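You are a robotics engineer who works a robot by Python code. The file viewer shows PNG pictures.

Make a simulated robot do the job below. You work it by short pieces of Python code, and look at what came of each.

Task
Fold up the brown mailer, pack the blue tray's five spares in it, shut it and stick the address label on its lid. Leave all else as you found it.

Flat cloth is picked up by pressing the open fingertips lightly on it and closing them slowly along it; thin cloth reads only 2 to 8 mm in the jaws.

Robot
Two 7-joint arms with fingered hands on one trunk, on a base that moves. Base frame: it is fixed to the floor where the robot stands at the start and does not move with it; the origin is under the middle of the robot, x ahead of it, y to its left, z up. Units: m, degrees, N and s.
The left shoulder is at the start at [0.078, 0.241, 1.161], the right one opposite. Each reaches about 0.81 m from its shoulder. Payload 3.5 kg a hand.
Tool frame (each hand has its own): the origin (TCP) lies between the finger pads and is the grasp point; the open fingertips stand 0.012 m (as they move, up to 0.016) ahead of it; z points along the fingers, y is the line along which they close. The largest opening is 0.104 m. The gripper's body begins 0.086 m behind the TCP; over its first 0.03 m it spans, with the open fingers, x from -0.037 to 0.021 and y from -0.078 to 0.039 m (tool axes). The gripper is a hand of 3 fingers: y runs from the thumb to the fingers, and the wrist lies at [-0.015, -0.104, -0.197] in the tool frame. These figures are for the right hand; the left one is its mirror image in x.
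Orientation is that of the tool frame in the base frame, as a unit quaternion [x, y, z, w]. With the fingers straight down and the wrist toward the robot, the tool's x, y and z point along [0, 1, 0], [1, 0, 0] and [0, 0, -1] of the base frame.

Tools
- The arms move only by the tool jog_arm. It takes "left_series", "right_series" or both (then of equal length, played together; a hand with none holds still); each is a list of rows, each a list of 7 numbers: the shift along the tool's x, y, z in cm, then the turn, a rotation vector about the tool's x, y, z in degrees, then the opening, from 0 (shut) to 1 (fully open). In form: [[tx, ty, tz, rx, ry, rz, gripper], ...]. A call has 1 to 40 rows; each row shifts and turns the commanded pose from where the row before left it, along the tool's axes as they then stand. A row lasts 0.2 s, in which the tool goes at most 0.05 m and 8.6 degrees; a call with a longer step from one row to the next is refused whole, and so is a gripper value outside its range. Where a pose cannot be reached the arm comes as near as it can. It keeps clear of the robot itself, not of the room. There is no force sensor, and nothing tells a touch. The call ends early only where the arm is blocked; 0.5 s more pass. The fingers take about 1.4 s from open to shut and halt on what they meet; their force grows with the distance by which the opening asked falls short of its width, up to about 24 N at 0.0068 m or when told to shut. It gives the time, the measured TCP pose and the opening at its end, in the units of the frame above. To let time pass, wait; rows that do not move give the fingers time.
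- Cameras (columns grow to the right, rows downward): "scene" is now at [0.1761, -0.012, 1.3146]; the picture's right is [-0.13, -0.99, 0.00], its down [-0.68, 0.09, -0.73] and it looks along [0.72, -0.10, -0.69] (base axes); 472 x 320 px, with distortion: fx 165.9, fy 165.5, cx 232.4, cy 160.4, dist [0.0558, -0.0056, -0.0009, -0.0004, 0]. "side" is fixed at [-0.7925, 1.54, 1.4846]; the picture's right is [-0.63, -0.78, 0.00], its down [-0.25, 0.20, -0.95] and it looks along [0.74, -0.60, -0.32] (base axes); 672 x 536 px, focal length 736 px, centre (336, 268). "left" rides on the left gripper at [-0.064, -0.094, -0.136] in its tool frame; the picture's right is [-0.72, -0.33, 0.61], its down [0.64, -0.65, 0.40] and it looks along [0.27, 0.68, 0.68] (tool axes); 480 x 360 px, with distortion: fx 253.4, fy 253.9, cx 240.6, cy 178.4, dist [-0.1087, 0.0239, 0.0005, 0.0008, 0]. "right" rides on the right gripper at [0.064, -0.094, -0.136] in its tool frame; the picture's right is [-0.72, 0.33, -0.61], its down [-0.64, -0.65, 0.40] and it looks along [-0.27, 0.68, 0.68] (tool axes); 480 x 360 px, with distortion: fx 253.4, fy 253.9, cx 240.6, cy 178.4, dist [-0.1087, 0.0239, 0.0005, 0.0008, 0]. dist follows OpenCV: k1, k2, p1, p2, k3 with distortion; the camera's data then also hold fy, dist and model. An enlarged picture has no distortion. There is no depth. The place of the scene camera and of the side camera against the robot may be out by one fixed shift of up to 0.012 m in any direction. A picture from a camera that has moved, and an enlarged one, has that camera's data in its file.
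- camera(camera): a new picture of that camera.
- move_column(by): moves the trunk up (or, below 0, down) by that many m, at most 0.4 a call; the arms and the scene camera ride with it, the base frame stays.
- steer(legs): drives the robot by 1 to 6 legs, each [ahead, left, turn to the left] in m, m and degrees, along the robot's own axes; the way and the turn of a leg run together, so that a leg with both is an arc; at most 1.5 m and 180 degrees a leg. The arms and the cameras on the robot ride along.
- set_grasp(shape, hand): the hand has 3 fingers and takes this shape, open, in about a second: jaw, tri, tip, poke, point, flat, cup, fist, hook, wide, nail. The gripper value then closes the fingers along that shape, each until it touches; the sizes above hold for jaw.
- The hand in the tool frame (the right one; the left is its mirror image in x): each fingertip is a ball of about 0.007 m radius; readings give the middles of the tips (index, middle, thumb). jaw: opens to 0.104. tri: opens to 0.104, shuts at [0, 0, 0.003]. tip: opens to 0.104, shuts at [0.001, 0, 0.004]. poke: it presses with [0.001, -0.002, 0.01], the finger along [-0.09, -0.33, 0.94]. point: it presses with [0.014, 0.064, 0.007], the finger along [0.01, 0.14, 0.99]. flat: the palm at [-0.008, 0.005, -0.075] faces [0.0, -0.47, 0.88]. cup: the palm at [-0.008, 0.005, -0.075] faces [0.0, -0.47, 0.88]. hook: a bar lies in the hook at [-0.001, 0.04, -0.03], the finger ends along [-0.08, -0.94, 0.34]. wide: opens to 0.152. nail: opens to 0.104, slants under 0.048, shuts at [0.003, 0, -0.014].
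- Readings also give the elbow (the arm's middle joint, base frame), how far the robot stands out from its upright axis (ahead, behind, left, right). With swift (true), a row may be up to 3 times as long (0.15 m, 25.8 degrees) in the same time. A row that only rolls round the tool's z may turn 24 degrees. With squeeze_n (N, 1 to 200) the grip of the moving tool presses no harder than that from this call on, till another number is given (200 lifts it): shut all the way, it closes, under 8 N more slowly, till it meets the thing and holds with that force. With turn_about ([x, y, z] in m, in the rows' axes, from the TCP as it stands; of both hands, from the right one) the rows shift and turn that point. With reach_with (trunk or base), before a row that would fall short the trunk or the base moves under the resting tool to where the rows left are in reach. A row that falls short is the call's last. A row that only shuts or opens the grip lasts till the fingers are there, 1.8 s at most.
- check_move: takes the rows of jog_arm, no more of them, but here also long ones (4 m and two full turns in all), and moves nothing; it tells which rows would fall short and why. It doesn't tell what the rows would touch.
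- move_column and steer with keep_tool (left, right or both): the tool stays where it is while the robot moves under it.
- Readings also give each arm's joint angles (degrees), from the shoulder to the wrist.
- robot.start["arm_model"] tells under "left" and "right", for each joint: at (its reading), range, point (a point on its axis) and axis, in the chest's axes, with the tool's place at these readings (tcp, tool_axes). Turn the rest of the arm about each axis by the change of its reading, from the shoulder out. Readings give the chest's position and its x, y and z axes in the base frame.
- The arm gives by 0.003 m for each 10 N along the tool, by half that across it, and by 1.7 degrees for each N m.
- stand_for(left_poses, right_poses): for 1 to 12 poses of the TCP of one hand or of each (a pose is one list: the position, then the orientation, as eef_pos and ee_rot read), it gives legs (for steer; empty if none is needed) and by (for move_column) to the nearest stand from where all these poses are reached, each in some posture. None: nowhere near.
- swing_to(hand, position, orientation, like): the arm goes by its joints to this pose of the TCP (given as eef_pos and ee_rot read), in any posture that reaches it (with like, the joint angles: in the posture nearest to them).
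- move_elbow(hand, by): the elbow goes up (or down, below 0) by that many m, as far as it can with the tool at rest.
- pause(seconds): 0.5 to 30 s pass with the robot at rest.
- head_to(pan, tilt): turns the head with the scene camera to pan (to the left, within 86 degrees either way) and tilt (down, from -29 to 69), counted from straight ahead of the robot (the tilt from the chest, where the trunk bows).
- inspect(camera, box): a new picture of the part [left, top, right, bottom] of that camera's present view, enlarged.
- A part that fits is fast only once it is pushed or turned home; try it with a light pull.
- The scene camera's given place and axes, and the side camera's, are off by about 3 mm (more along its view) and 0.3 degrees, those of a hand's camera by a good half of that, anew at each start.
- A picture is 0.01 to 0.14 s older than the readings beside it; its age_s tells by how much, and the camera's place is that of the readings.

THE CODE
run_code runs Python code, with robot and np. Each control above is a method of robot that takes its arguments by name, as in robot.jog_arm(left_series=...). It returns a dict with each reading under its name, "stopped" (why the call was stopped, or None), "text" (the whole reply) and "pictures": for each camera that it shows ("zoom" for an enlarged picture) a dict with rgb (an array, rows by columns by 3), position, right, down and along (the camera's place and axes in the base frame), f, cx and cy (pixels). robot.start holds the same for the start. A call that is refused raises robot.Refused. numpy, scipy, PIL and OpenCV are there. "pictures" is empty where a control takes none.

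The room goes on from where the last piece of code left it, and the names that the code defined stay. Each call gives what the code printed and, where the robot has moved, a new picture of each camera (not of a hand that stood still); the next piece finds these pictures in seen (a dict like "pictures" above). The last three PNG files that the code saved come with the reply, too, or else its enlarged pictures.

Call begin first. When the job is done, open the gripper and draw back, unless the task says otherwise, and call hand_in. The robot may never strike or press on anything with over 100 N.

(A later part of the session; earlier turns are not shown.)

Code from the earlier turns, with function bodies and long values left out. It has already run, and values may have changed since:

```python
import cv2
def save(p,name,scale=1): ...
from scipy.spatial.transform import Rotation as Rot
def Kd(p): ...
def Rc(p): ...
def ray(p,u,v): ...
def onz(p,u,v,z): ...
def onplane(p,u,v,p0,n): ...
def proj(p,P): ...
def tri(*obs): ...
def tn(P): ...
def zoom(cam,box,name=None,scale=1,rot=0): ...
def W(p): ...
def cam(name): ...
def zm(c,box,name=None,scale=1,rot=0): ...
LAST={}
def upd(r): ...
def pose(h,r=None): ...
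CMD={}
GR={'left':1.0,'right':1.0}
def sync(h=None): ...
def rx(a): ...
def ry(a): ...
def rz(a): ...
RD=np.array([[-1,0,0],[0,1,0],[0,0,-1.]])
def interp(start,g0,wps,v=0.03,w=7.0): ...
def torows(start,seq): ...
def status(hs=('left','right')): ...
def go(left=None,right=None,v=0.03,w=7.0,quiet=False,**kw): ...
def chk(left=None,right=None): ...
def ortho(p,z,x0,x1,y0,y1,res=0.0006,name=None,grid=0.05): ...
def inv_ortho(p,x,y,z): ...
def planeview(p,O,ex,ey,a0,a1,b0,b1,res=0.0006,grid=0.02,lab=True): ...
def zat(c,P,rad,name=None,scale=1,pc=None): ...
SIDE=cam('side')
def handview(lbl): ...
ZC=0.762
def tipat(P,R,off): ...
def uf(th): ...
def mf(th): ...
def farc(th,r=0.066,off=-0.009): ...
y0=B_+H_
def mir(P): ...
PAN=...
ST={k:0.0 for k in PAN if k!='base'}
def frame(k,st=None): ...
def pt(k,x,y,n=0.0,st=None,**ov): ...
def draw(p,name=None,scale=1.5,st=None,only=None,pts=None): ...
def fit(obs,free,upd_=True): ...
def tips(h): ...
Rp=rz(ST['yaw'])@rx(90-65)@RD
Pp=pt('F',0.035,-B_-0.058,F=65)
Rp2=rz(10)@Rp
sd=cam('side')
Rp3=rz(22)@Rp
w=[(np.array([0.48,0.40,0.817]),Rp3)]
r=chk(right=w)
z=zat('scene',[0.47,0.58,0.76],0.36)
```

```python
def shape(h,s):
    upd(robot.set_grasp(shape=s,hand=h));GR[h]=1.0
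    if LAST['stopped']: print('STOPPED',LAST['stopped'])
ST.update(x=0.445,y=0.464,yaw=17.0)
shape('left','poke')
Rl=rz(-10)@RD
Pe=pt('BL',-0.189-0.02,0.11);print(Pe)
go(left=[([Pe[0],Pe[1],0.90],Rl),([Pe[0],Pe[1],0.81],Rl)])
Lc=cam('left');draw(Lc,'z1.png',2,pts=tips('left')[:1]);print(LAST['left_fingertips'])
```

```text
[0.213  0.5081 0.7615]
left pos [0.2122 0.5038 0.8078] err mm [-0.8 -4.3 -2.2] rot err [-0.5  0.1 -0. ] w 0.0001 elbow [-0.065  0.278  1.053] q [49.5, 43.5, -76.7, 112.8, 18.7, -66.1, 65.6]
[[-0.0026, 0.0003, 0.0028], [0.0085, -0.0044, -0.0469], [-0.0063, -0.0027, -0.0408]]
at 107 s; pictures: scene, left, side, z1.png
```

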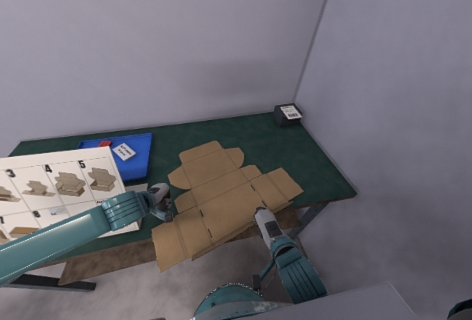

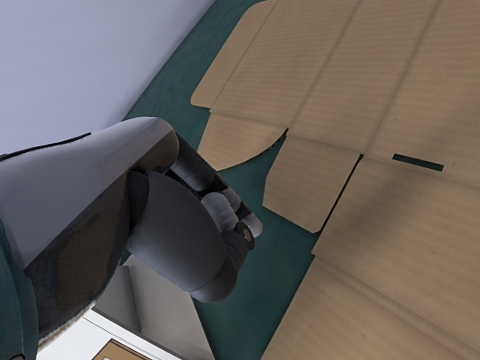

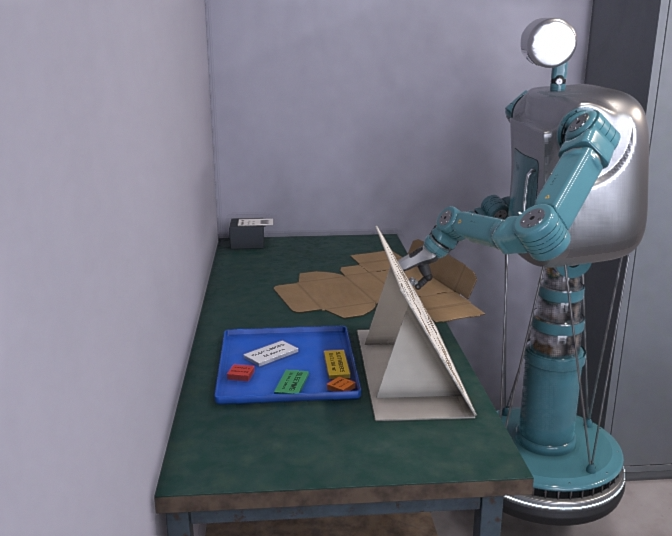

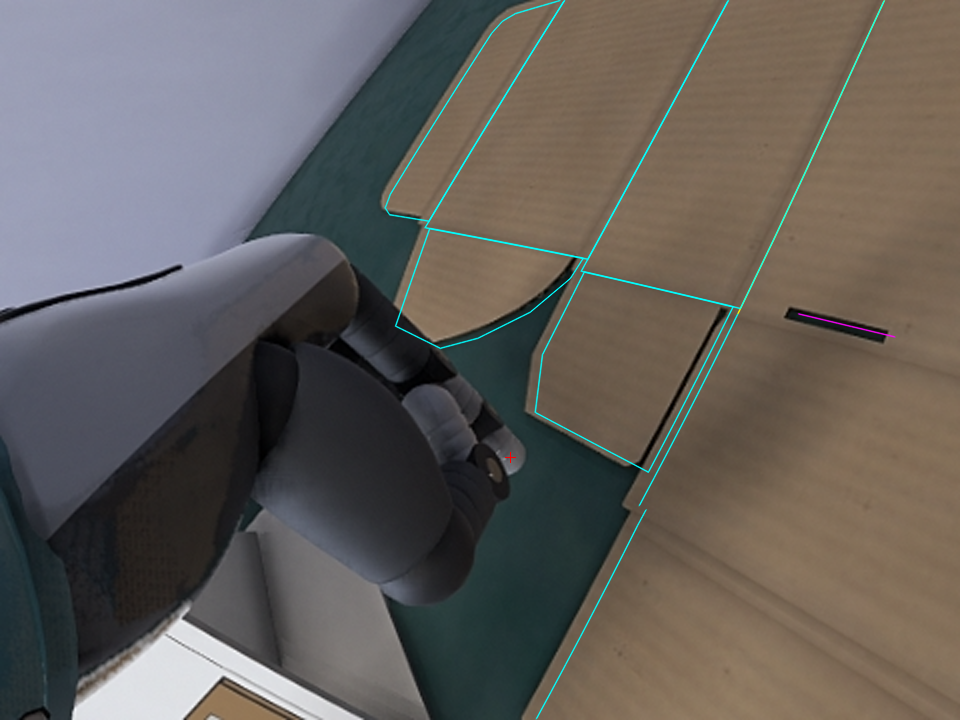

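```python
def trim(h,k=0.6):
    p,R=pose(h);pc,Rk=CMD[h]
    CMD[h]=(pc+k*(p-pc),Rot.from_rotvec(k*Rot.from_matrix(R@Rk.T).as_rotvec()).as_matrix()@Rk)
trim('left',0.9)
go(left=[([Pe[0],Pe[1],0.785],Rl)],quiet=True);trim('left',0.5)
for z in [0.777,0.774,0.772,0.770,0.768,0.766]:
    go(left=[([Pe[0],Pe[1],z],Rl)],quiet=True)
    p,R=pose('left');print(z,np.round((p-CMD['left'][0])*1000,1),np.round(np.degrees(Rot.from_matrix(R@Rl.T).as_rotvec()),2),LAST['left_fingertips'][0])
    if p[2]-z>0.0025: break
```

```text
0.777 [-0.  -2.2  0.3] [-0.2  -0.16 -0.13] [-0.0026, 0.0003, 0.0028]
0.774 [-0.5 -1.5  1.2] [-0.09 -0.14 -0.13] [-0.0026, 0.0003, 0.0028]
0.772 [ 0.3 -0.1  1.9] [-0.09 -0.14 -0.13] [-0.0026, 0.0003, 0.0028]
0.77 [0.7 0.1 2.3] [-0.09 -0.14 -0.13] [-0.0026, 0.0003, 0.0028]
0.768 [0.6 1.1 2.2] [ 0.05 -0.22 -0.13] [-0.0026, 0.0003, 0.0028]
0.766 [0.6 1.2 4.1] [ 0.47 -0.01 -0.28] [-0.002, 0.0003, 0.0019]
at 112 s; pictures: scene, left, side
```

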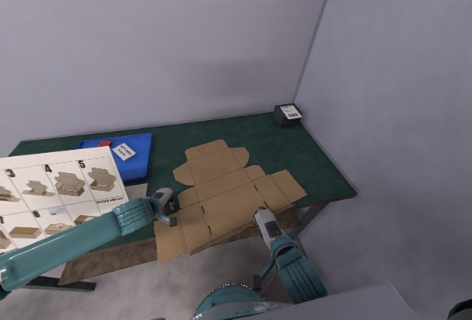

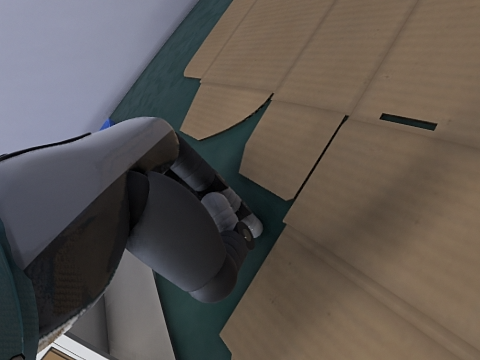

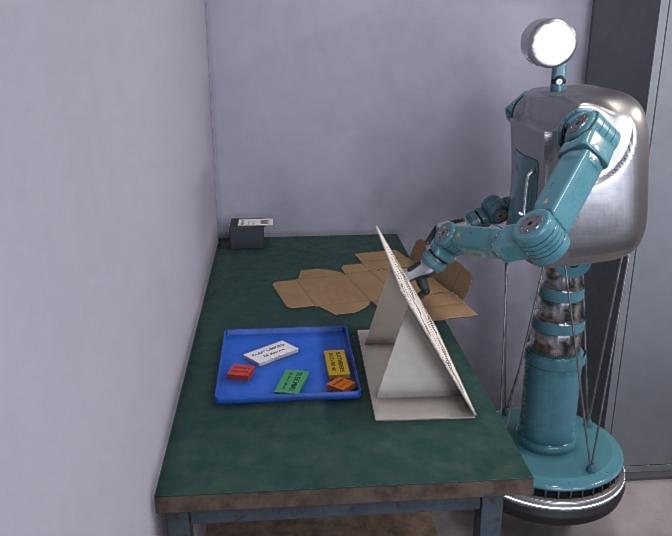

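```python
ZT=0.7595;ST['z']=0.7615
go(left=[([Pe[0],Pe[1],0.7705],Rl)],quiet=True)
Lc=cam('left')
fit([(Lc,1,381,116.5,'base',-0.1137,0.0555),(Lc,1,436,126.5,'base',-0.1137,0.0245),(Lc,1,240,173,'BL',-0.189,0.140),(Lc,1,181,130,'LL',-0.182,y0+0.118)],['x','y','yaw'])
pinch=pose('right')[0];y_=ST['yaw']
E0=pt('BL',-0.189-0.005,0.11)
path=[]
for a in np.linspace(0,y_,8):
    q=pinch+rz(-a)@(E0-pinch);path.append(([q[0],q[1],0.7705],Rl))
print(path[0][0],path[-1][0])
go(left=path[:1],v=0.008,quiet=True)
go(left=path[1:],right=[(None,rz(-3)@Rp)],v=0.006,w=0.5)
z=zat('scene',[0.47,0.58,0.76],0.36)
ortho(z,ZC,0.08,0.85,0.33,0.92,res=0.001,name='z1.png');
```

```text
{'x': 0.4502, 'y': 0.4686, 'yaw': 12.6413} res mm [-0.1  0.2 -1.9  0.6  1.6 -1.1  2.4  1.9]
[np.float64(0.23686244120683997), np.float64(0.5334631806927495), 0.7705] [np.float64(0.27658751481794897), np.float64(0.5889572788507982), 0.7705]
left pos [0.2763 0.5879 0.7717] err mm [-0.3 -1.   1.2] rot err [ 0.1  0.4 -0.1] w 0.0001 elbow [0.022 0.328 1.037] q [55.1, 24.4, -78.5, 84.2, 20.7, -57.9, 61.0]
right pos [0.5075 0.3823 0.8141] err mm [ 2.5 -2.7 -2.9] rot err [ 0.1 -0.4  0.1] w 0.0001 elbow [ 0.606 -0.059  0.971] q [-33.2, 2.7, -20.5, 129.6, -41.4, -34.1, 34.7]
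at 117 s; pictures: scene, right, left, side, z1.png
```

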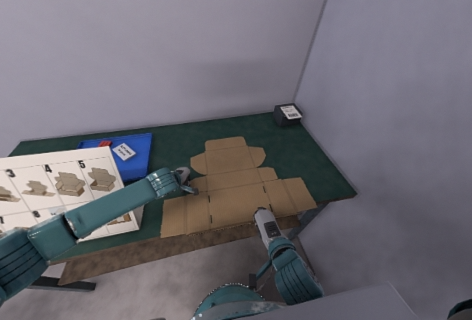

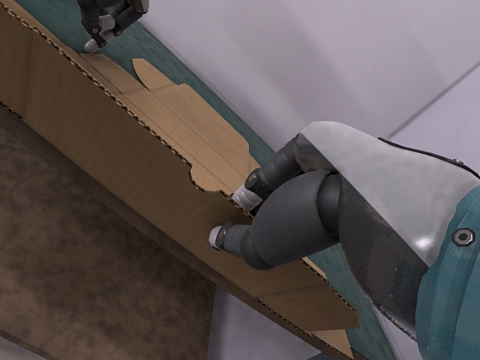

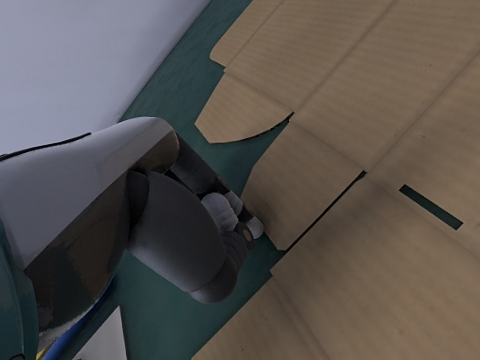

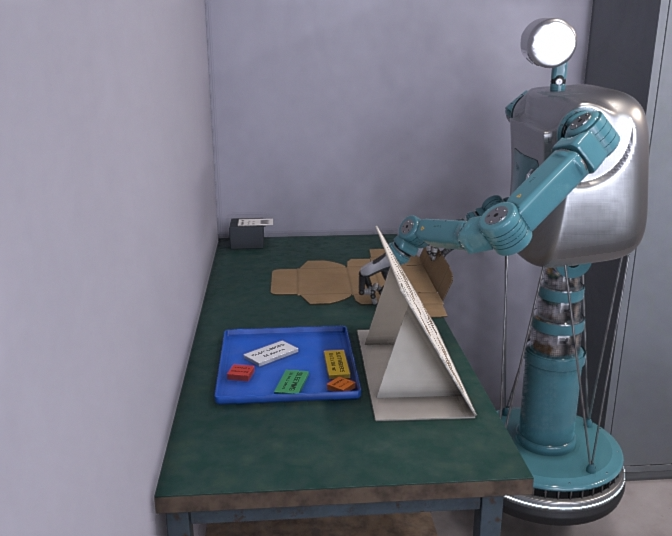

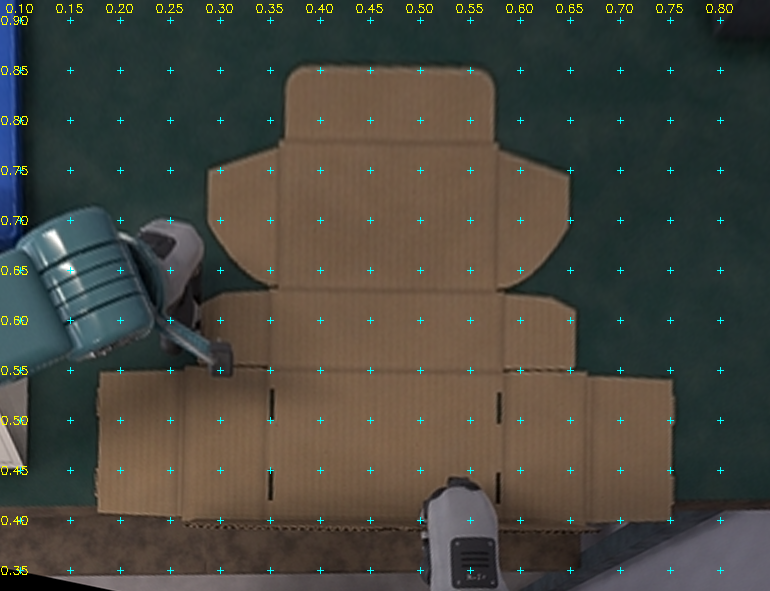

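```python
p=CMD['left'][0]
go(left=[(p+[-0.008,0,0.002],Rl),(p+[-0.01,0,0.06],Rl),([0.24,0.50,0.92],rz(-40)@RD)],quiet=True);trim('left')
pr=CMD['right'][0]
w=[(pr+[0,-0.032,0],Rp@np.eye(3))]
r=chk(right=w)
if 'every row' in r['text']: go(right=w,v=0.008,w=1.0)
z=zat('scene',[0.47,0.58,0.76],0.36)
ortho(z,ZC,0.08,0.85,0.33,0.92,res=0.001,name='z1.png');
```

```text
1 rows: every row is in reach
right fingertips at the last pose, as now bent (base frame): [[0.614, 0.005, 0.812], [0.628, -0.004, 0.814], [0.612, -0.006, 0.808]]
right pos [0.5067 0.3508 0.8158] err mm [ 1.7 -2.2 -1.2] rot err [ 0.  -0.3  0.2] w 0.0001 elbow [ 0.649 -0.078  0.989] q [-37.8, 10.0, -23.4, 132.3, -46.8, -33.6, 43.0]
at 121 s; pictures: scene, right, left, side, z1.png
```

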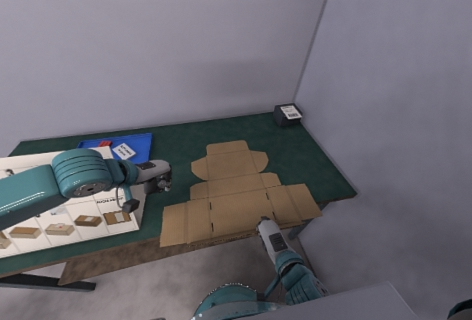

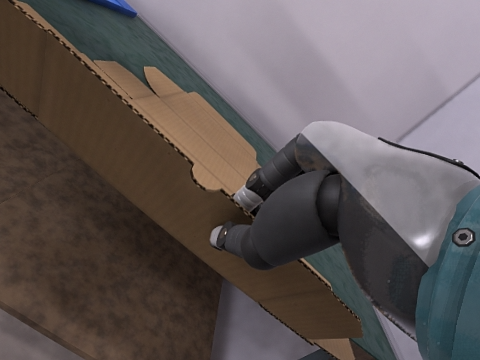

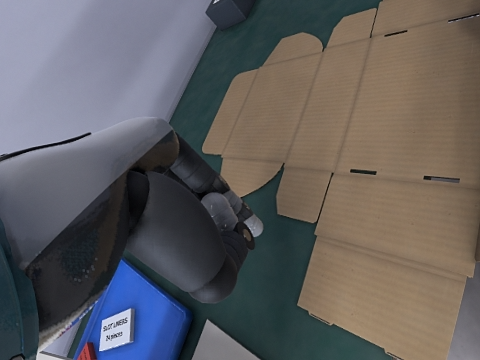

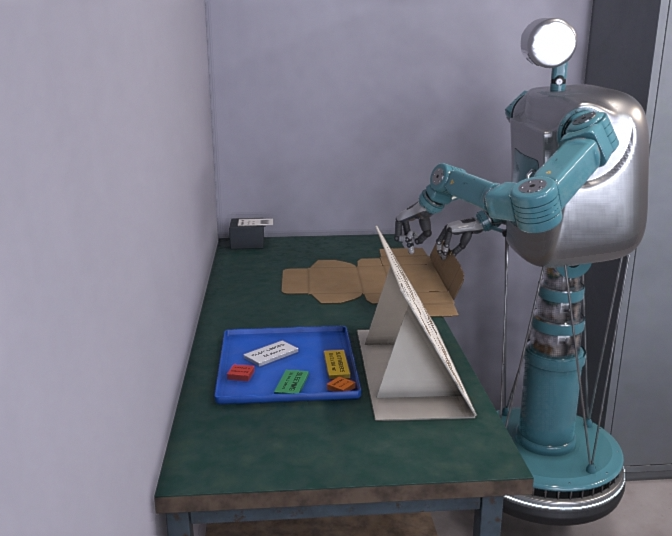

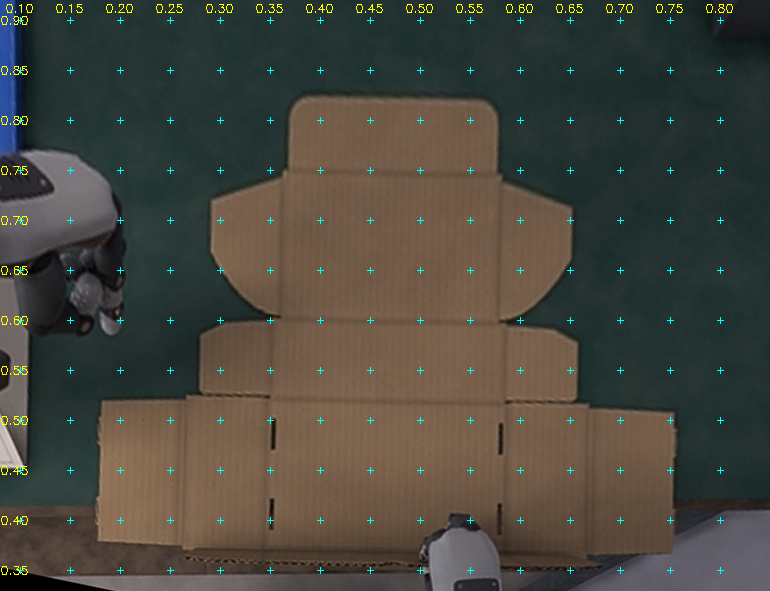

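```python
ST.update(x=0.473,y=0.449,yaw=-1.0)
pr=CMD['right'][0].copy()
zs0=zat('side',[0.45,0.66,0.79],0.16,pc=SIDE)
go(right=[(pr+[0,-0.011,-0.018],rx(10)@Rp)],v=0.004,w=2.0)
zs1=zat('side',[0.45,0.66,0.79],0.16,pc=SIDE)
save(np.hstack([zs0['rgb'],zs1['rgb']]),'z1.png')
```

```text
right pos [0.5071 0.3407 0.7991] err mm [ 2.1 -1.3  0.1] rot err [ 0.3 -0.3  0. ] w 0.0001 elbow [ 0.633 -0.099  1.002] q [-42.4, 7.1, -20.7, 122.1, -92.7, -19.8, 86.8]
at 122 s; pictures: scene, right, side, z1.png
```

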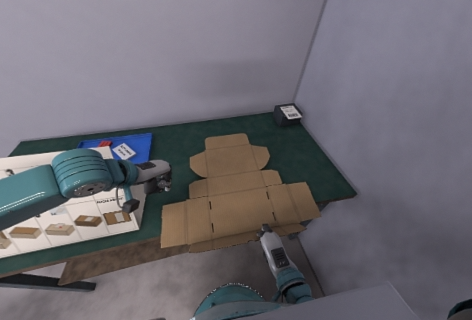

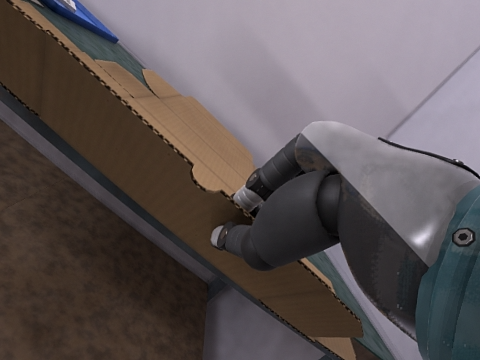

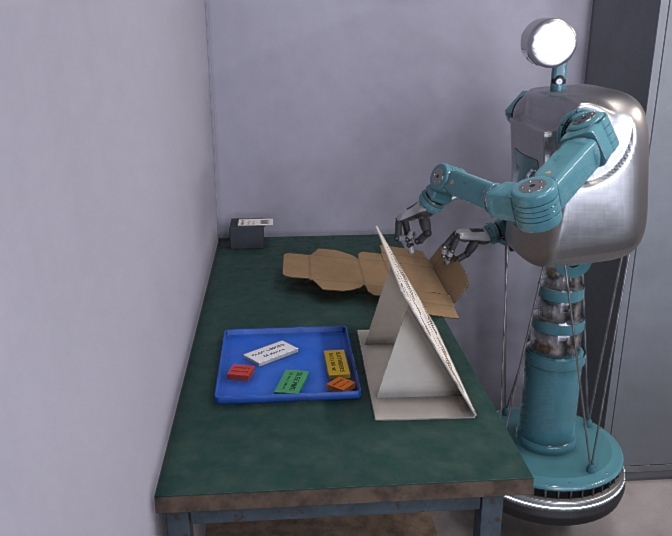

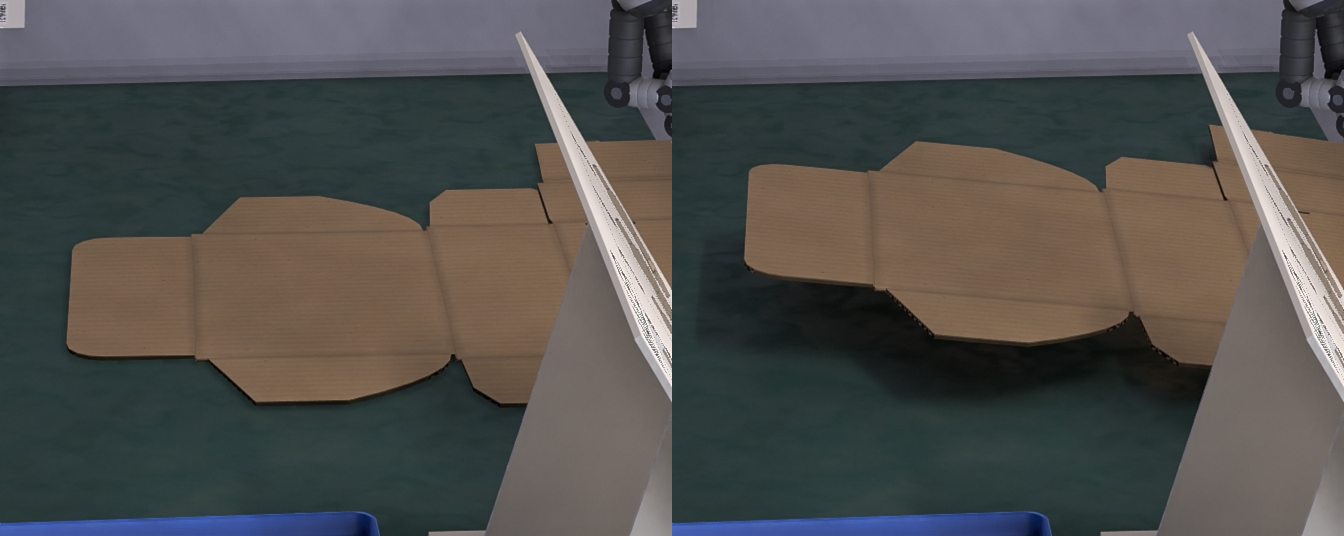

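```python
go(right=[(pr+[0,0,-0.001],Rp)],v=0.004,w=2.0,quiet=True)
go(right=[(None,None,0.3),(None,None,0.45)],quiet=True)
go(right=[(pr-Rp[:,2]*0.05,Rp),([0.62,0.46,0.93],rz(20)@RD)],v=0.02);trim('right')
def base(): return np.append(tn(list(LAST['robot x, y, heading'][:2])+[0])[:2],LAST['robot x, y, heading'][2]-55.1)
def steer_to(t,n,hd,keep=None):
    b=base();d=np.array([t,n])-b[:2];legs=[]
    h=np.radians(b[2]);f=np.array([-np.sin(h),np.cos(h)]);l=np.array([-np.cos(h),-np.sin(h)])
    if np.linalg.norm(d)>0.004: legs.append([float(d@f),float(d@l),0])
    if abs(hd-b[2])>0.7: legs.append([0,0,float(hd-b[2])])
    if legs:
        r=upd(robot.steer(legs=legs,**({'keep_tool':keep} if keep else {})))
        if r['stopped']: print('STOPPED',r['stopped'])
    print('base',base());sync()
steer_to(0.385,0.095,25,'both');status()
upd(robot.head_to(pan=-35,tilt=50))
shape('left','jaw');shape('right','hook')
```

```text
right pos [0.5075 0.3399 0.8388] err mm [-112.5 -120.1  -91.2] rot err [ 24.8   4.8 -17.7] w 0.0469 elbow [ 0.676 -0.075  0.994] q [-38.0, 16.8, -28.2, 137.8, -50.4, -40.6, 48.9]
base [0.3634 0.0508 0.4   ]
left pos [0.2412 0.4995 0.9218] err mm [0. 0. 0.] rot err [0. 0. 0.] w 0.0001 elbow [-0.09   0.304  1.117] q [66.8, 49.1, -75.6, 120.8, 49.8, -60.2, 33.4]
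right pos [0.5074 0.3398 0.839 ] err mm [0. 0. 0.] rot err [0. 0. 0.] w 0.0469 elbow [ 0.676 -0.075  0.994] q [-38.0, 16.7, -28.2, 137.8, -50.5, -40.6, 48.9]
at 131 s; pictures: scene, right, left, side
```

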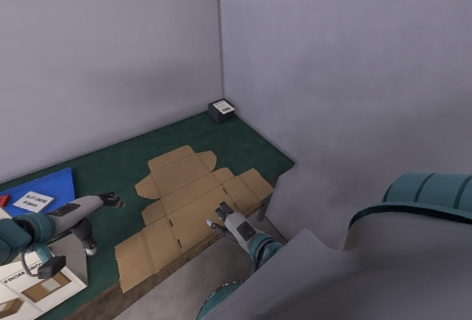

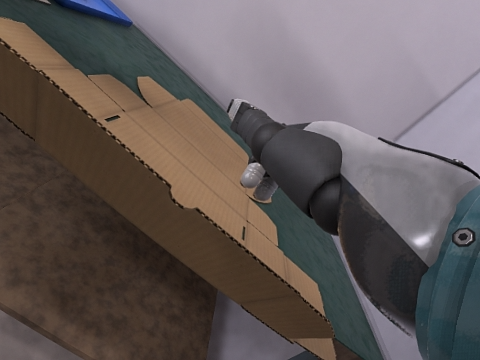

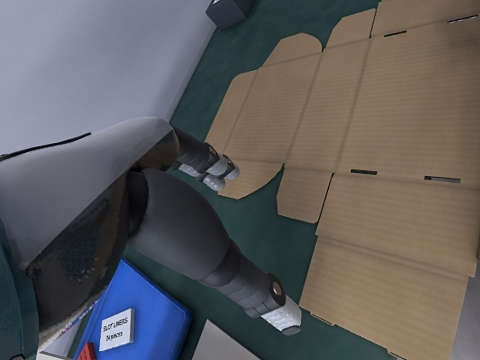

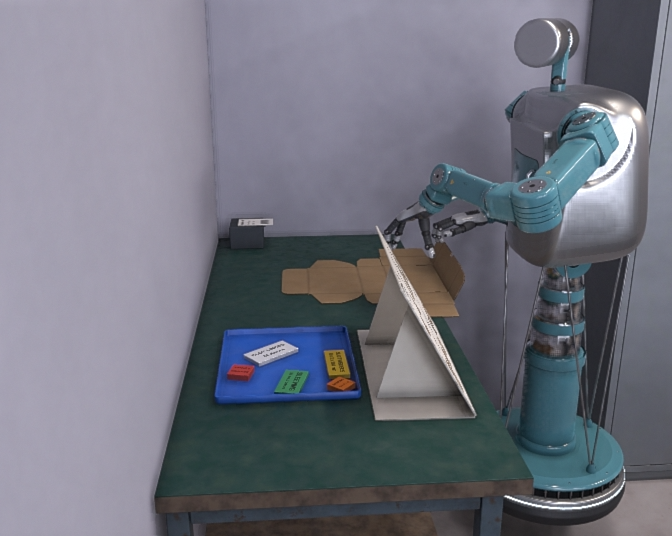

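```python
KEYS=('time','left_','right_','trunk travel','robot x','stands out','chest ','head pan')
def extra(r): return [l for l in r['text'].split('\n') if l.strip() and not l.startswith(KEYS)]
class Halt(Exception): pass
def go(left=None,right=None,v=0.03,w=7.0,quiet=False,tol=0.015,**kw):
    seqs={h:interp(CMD[h],GR[h],wp,v,w) for h,wp in (('left',left),('right',right)) if wp}
    n=max(len(s) for s in seqs.values())
    for h in seqs: seqs[h]+= [seqs[h][-1]]*(n-len(seqs[h]))
    for i in range(0,n,40):
        args={h+'_series':torows(CMD[h],s[i:i+40]) for h,s in seqs.items()}
        r=upd(robot.jog_arm(**args,**kw))
        for h,s in seqs.items():
            e=s[i:i+40][-1]; CMD[h]=(e[0],e[1]);GR[h]=e[2]
        ex=extra(r)
        bad=r['stopped'] or any(np.linalg.norm(pose(h)[0]-CMD[h][0])>tol for h in seqs) or any('short' in l for l in ex)
        if bad:
            print('HALT',r['stopped'],ex); status(seqs.keys())
            for h in seqs: sync(h)
            raise Halt()
        if ex: print(ex)
    if not quiet: status(seqs.keys())
    return True
def steer_to(t,n,hd,keep=None):
    b=base();d=np.array([t,n])-b[:2];legs=[]
    h=np.radians(b[2]);f=np.array([-np.sin(h),np.cos(h)]);l=np.array([-np.cos(h),-np.sin(h)])
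    if np.linalg.norm(d)>0.004: legs.append([float(d@f),float(d@l),0])
    if abs(hd-b[2])>0.7: legs.append([0,0,float(hd-b[2])])
    if legs:
        r=upd(robot.steer(legs=legs,**({'keep_tool':keep} if keep else {})))
        b=base();print('base',b,r['stopped'],extra(r));sync()
        if r['stopped'] or np.hypot(b[0]-t,b[1]-n)>0.02 or abs(b[2]-hd)>3: raise Halt()
def ok(left=None,right=None):
    args={}
    seqs={h:interp(CMD[h],GR[h],wp,0.08,20) for h,wp in (('left',left),('right',right)) if wp}
    n=max(len(s) for s in seqs.values())
    for h in seqs: seqs[h]+= [seqs[h][-1]]*(n-len(seqs[h]))
    if n>40: print('too long to check');return True
    r=robot.check_move(**{h+'_series':torows(CMD[h],s) for h,s in seqs.items()})
    if 'every row' in r['text']: return True
    print(n,'rows:',r['text'].split('\n')[0]);return False
def mv(left=None,right=None,**kw):
    if not ok(left,right): raise Halt()
    return go(left,right,**kw)
sync()
p,R=CMD['right']
mv(right=[(p+[0.03,0.02,0.02],R),([0.62,0.46,0.93],rz(20)@RD)],v=0.02);trim('right')
steer_to(0.385,0.095,25,'both');status()
```

```text
3 rows: right hand would fall short: row 2, 3 (row 2: joint 4 at its end (1 is at the shoulder); short by 0.065 m and 14.0 degrees; another posture of the arm reaches the last pose; with reach_with the robot looks for a place from which the rows are in reach)
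Traceback (most recent call last):
  File "code35", line 46, in <module>
    mv(right=[(p+[0.03,0.02,0.02],R),([0.62,0.46,0.93],rz(20)@RD)],v=0.02);trim('right')
    ~~^^^^^^^^^^^^^^^^^^^^^^^^^^^^^^^^^^^^^^^^^^^^^^^^^^^^^^^^^^^^^^^^^^^^
  File "code35", line 42, in mv
    if not ok(left,right): raise Halt()
                           ^^^^^^^^^^^^
Halt
at 131 s; pictures: scene, side
```

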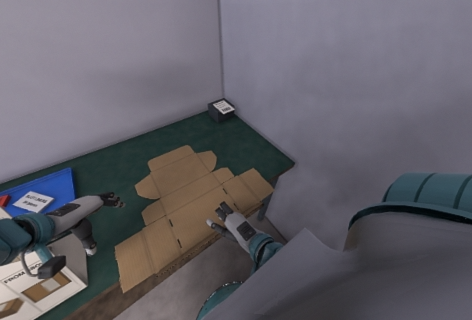

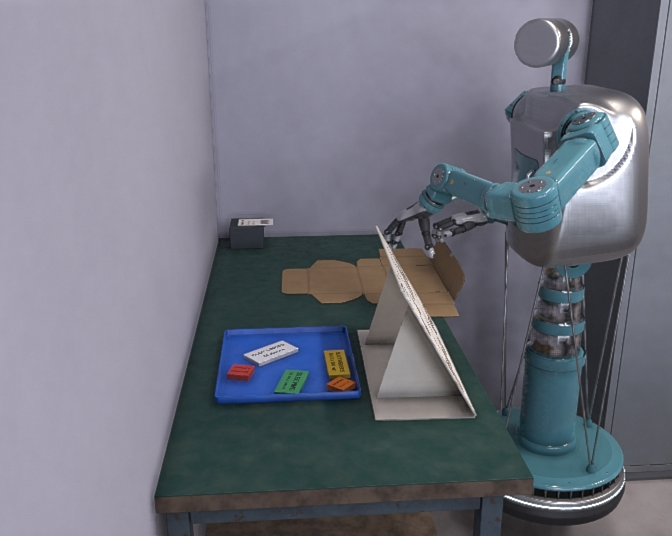

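```python
mv(right=[(p+[0.02,0.08,0.01],R),([0.58,0.58,0.92],rz(15)@RD)],v=0.02);trim('right')
steer_to(0.385,0.095,25,'both');status()
```

```text
["right joints allow a turn about the tool's z of: [110.0, -180.0]"]
right pos [0.5809 0.5801 0.9222] err mm [0.9 0.1 2.2] rot err [0.2 0.2 0.1] w 0.0401 elbow [0.739 0.261 0.993] q [33.8, 28.6, -20.6, 109.2, 30.8, -85.5, 14.5]
base [ 0.3853  0.0914 25.    ] None []
left pos [0.2407 0.5004 0.9211] err mm [0. 0. 0.] rot err [0. 0. 0.] w 0.1001 elbow [-0.05  0.25  1.1 ] q [71.4, 22.6, -80.4, 105.9, 57.0, -60.2, 17.6]
right pos [0.5796 0.5788 0.9205] err mm [0. 0. 0.] rot err [0. 0. 0.] w 0.0401 elbow [0.788 0.29  1.006] q [-15.1, 41.9, 22.0, 138.9, 35.3, -84.1, 27.5]
at 140 s; pictures: scene, right, side
```

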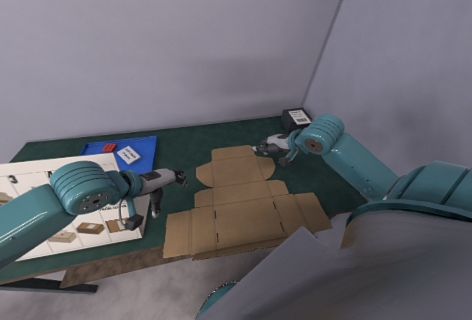

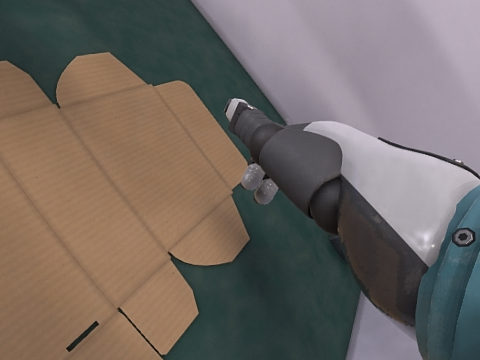

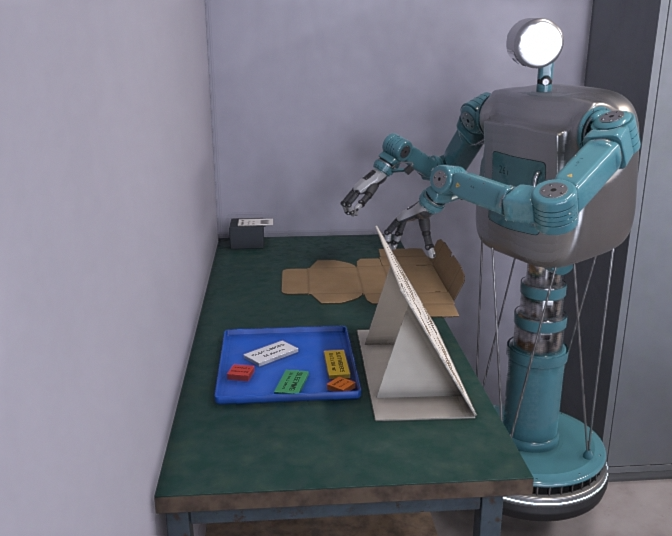

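```python
CL=cam('left');CR=cam('right');CS=zat('scene',[0.47,0.62,0.76],0.27);CD=zat('side',[0.47,0.62,0.76],0.2,pc=SIDE)
ims=[]
def ortho_m(p,x0,x1,y0_,y1,res=0.0007,z=None):
    im=ortho(p,z or 0.7625,x0,x1,y0_,y1,res=res,grid=0)
    for k,(par,hp,ax,poly) in PAN.items():
        if k in('F','FL','FR'): continue
        P=np.array([pt(k,x,y) for x,y in poly]);uv=np.stack([(P[:,0]-x0)/res,(y1-P[:,1])/res],1)
        cv2.polylines(im,[np.round(uv*16).astype(np.int32)],True,(0,255,255),1,cv2.LINE_AA,4)
    return im
ims=[ortho_m(p,0.17,0.70,0.42,0.86) for p in (CL,CR,CS,CD)]
save(np.vstack([np.hstack(ims[:2]),np.hstack(ims[2:])]),'z1.png')
```

```text
at 140 s; pictures: z1.png
```

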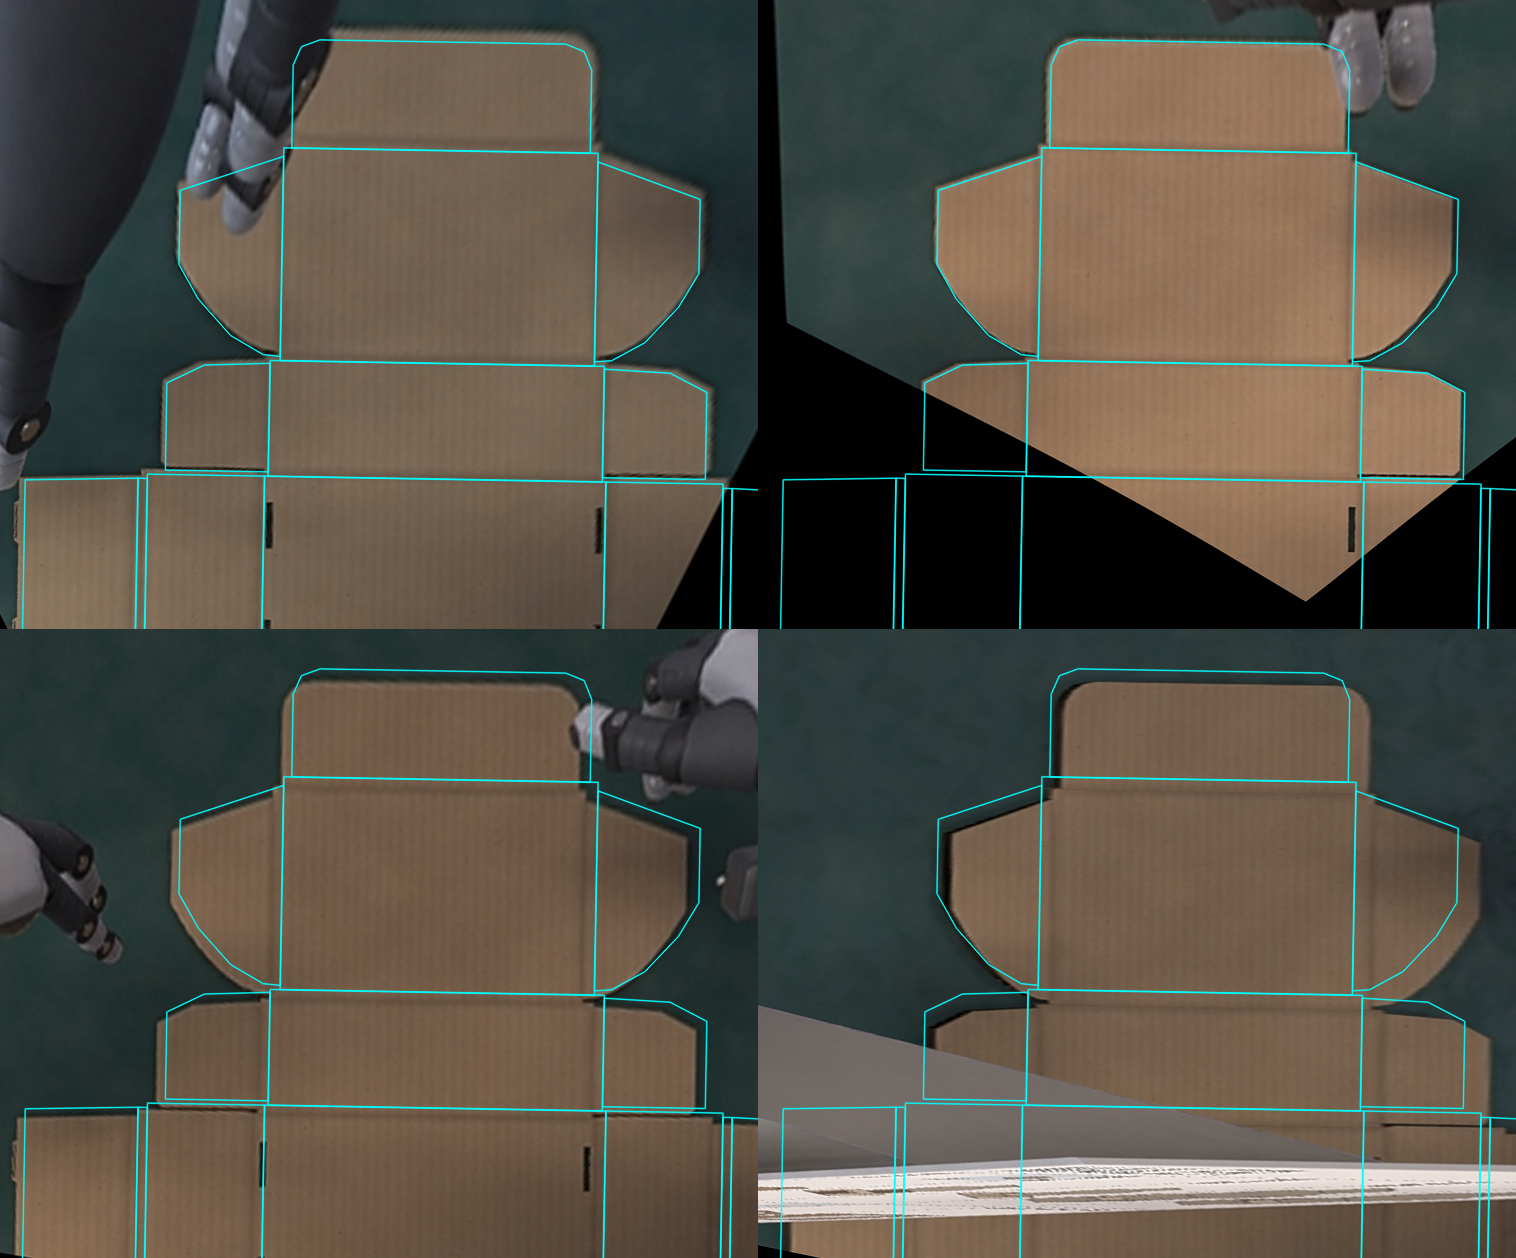

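```python
OFF={'scene':np.array([0.007,0.007,0]),'side':np.array([-0.004,0.010,-0.004]),'left':np.zeros(3),'right':np.zeros(3)}
def cam(name):
    p=W(robot.camera(camera=name)['pictures'][name]);p['position']=p['position']+OFF[name];return p
def zm(c,box,name=None,scale=1,rot=0):
    p=W(zoom(c,box,name,scale,rot));p['position']=p['position']+OFF[c];return p
SIDE=cam('side')
_extra=extra
def extra(r): return [l for l in _extra(r) if 'allow a turn' not in l]
ST.update(x=0.472,y=0.450,yaw=-0.8)
RL30=rz(-30)@RD
PL=pt('base',-0.238,-0.006);PL[2]=0.785
print(PL,PL+RL30@[0,-0.059,0],PL+RL30@[0,0.059,0])
mv(left=[(PL+[0,0,0.08],RL30),(PL,RL30)],right=[([0.50,0.825,0.88],RD),([0.50,0.825,0.80],RD)])
trim('left');trim('right')
z=zat('side',[0.45,0.66,0.79],0.16,pc=SIDE);draw(z,'z1.png',1.5,pts=tips('right'))
draw(cam('left'),'z2.png',2,pts=tips('left'));
```

```text
[0.2339 0.4473 0.785 ] [0.2044 0.3962 0.785 ] [0.2634 0.4984 0.785 ]
left pos [0.2347 0.4462 0.784 ] err mm [ 0.8 -1.1 -1. ] rot err [ 0.  -0.1  0.1] w 0.1 elbow [-0.045  0.189  1.031] q [53.6, 26.6, -87.6, 105.6, 29.1, -51.6, 33.1]
right pos [0.5015 0.8266 0.8006] err mm [1.5 1.6 0.6] rot err [0.  0.3 0.1] w 0.0401 elbow [0.618 0.463 1.009] q [40.0, 26.3, -14.3, 62.9, 12.9, -59.7, 28.8]
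at 143 s; pictures: scene, right, left, side, z1.png, z2.png
```

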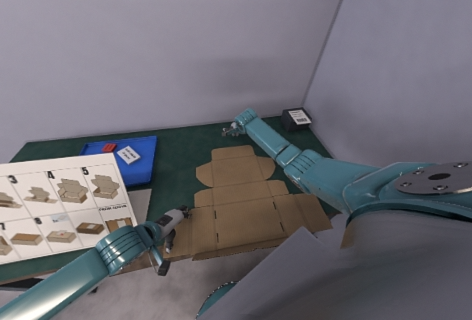

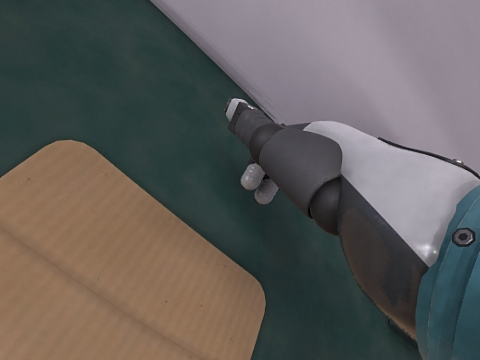

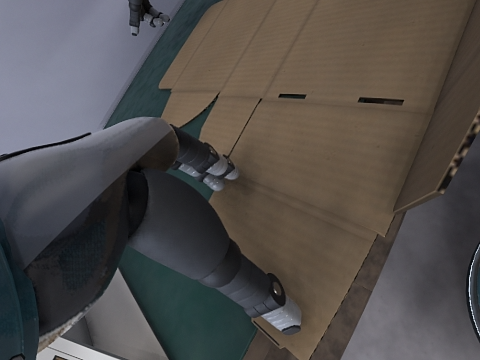

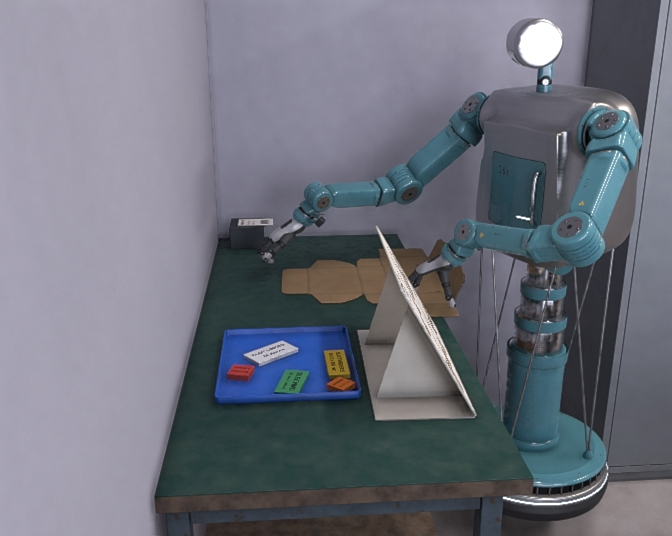

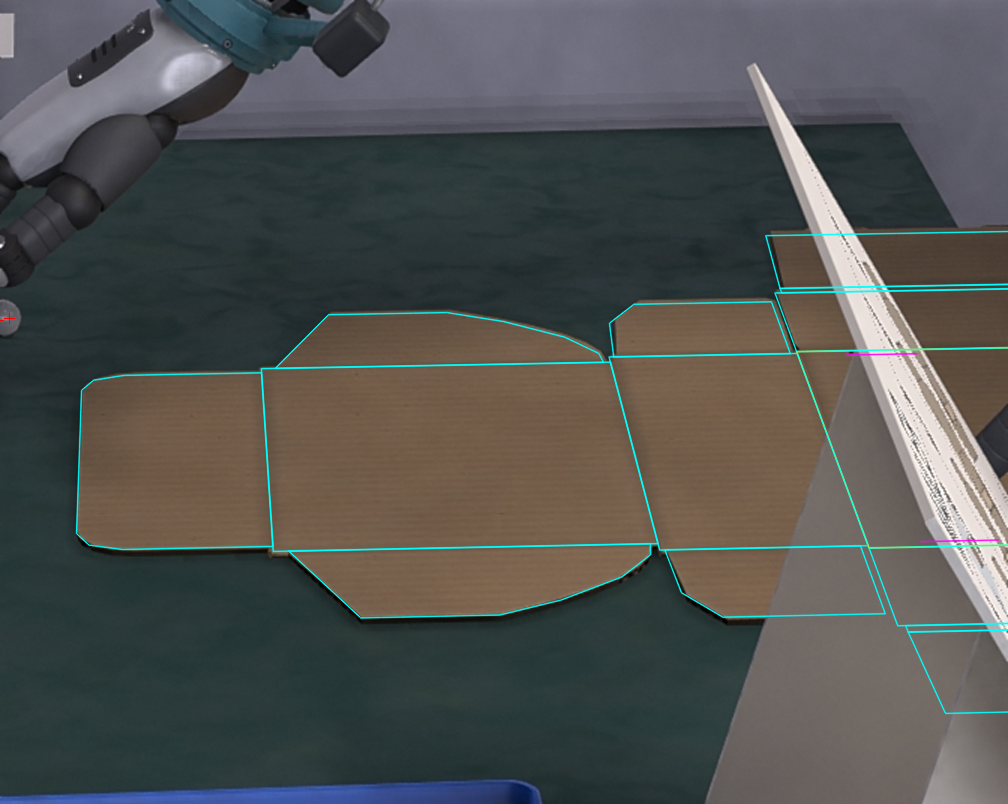

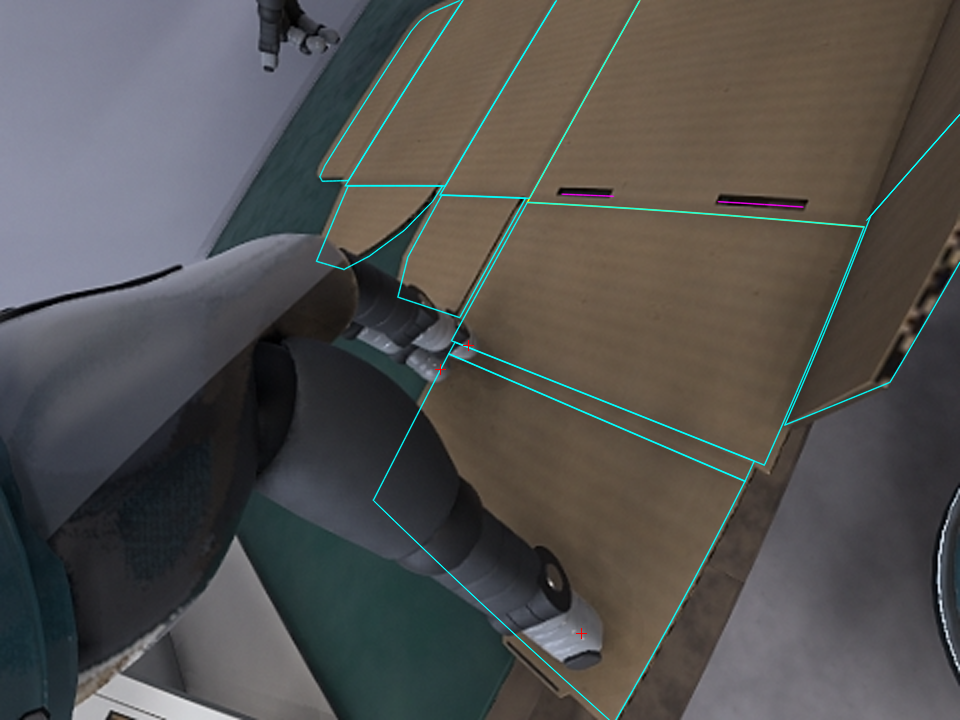

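```python
TH1=[0,-0.0595,0.002]
RLt=rx(15)@RL30
th=np.array([0.210,0.391,0.78])
mv(left=[(tipat(th,RLt,TH1),RLt)],right=[([0.50,0.822,0.776],RD)],v=0.01,quiet=True)
for zt in [0.772,0.768,0.765,0.763]:
    th[2]=zt;go(left=[(tipat(th,RLt,TH1),RLt)],v=0.002,quiet=True)
status()
def sidev(c=(0.47,0.66,0.80),rad=0.17,name='z1.png',x=None,ov=True):
    z=zat('side',c,rad,pc=SIDE)
    if x is not None:
        im=planeview(z,[x,0,0],[0,1,0],[0,0,1],c[1]-rad*1.2,c[1]+rad*1.2,c[2]-rad*0.8,c[2]+rad*0.8,res=rad/400);save(im,name)
    elif ov: draw(z,name,1.5,pts=tips('right')+tips('left'))
    else: save(z,name,1.5)
    return z
z=sidev((0.47,0.76,0.80),0.13,x=0.49)
```

```text
left pos [0.2403 0.4412 0.7808] err mm [0.5 1.  2.5] rot err [-0.6  0.  -0.1] w 0.0954 elbow [-0.042  0.138  1.001] q [42.2, 30.3, -85.1, 110.6, 2.9, -45.7, 39.2]
right pos [0.4994 0.8215 0.7762] err mm [-0.6 -0.5  0.2] rot err [0.2 0.2 0.1] w 0.0401 elbow [0.614 0.457 1.001] q [39.2, 25.1, -14.6, 59.5, 11.7, -55.6, 29.3]
at 147 s; pictures: scene, right, left, side, z1.png
```

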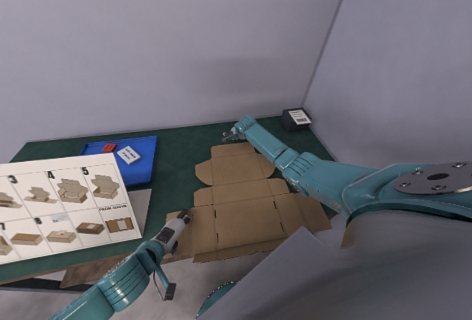

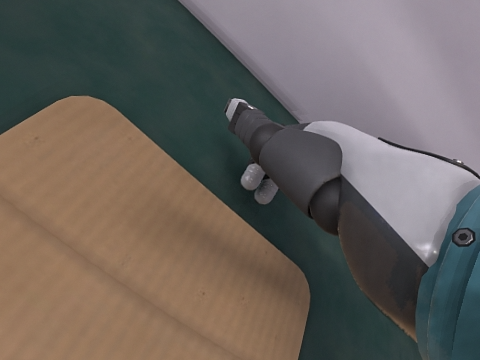

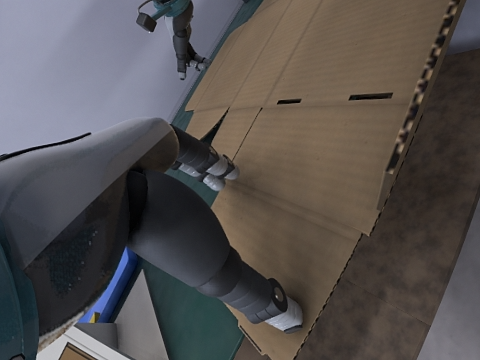

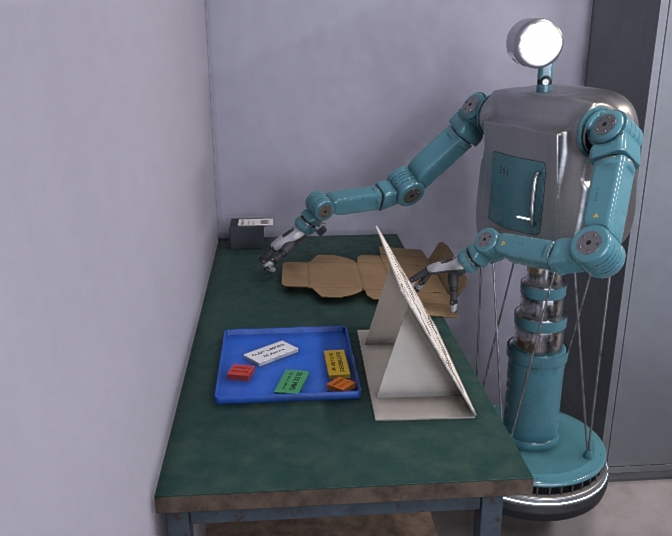

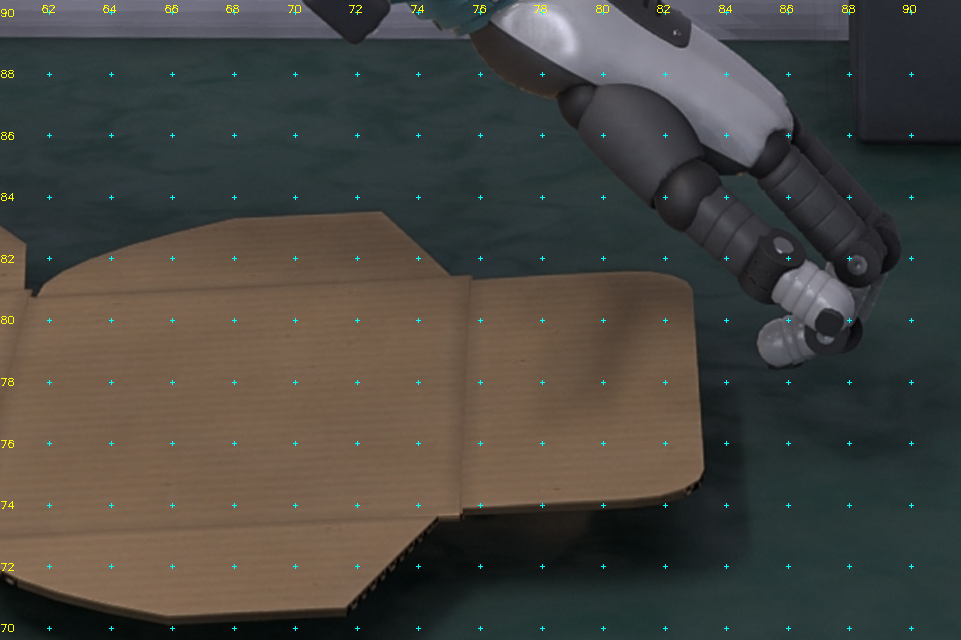

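```python
th[2]=0.7615;go(left=[(tipat(th,RLt,TH1),RLt)],right=[([0.50,0.815,0.768],RD)],v=0.003)
z=sidev((0.47,0.76,0.80),0.13,x=0.477)
```

```text
left pos [0.2389 0.44   0.78  ] err mm [-0.8 -0.2  3.2] rot err [-0.5  0.2  0. ] w 0.103 elbow [-0.043  0.14   0.998] q [42.0, 30.2, -85.1, 110.3, 2.7, -45.4, 39.2]
right pos [0.4998 0.8138 0.7696] err mm [-0.2 -1.2  1.6] rot err [0.2 0.2 0.1] w 0.0401 elbow [0.617 0.455 0.996] q [37.4, 25.0, -14.5, 61.0, 11.1, -55.3, 30.3]
at 148 s; pictures: scene, right, side, z1.png
```

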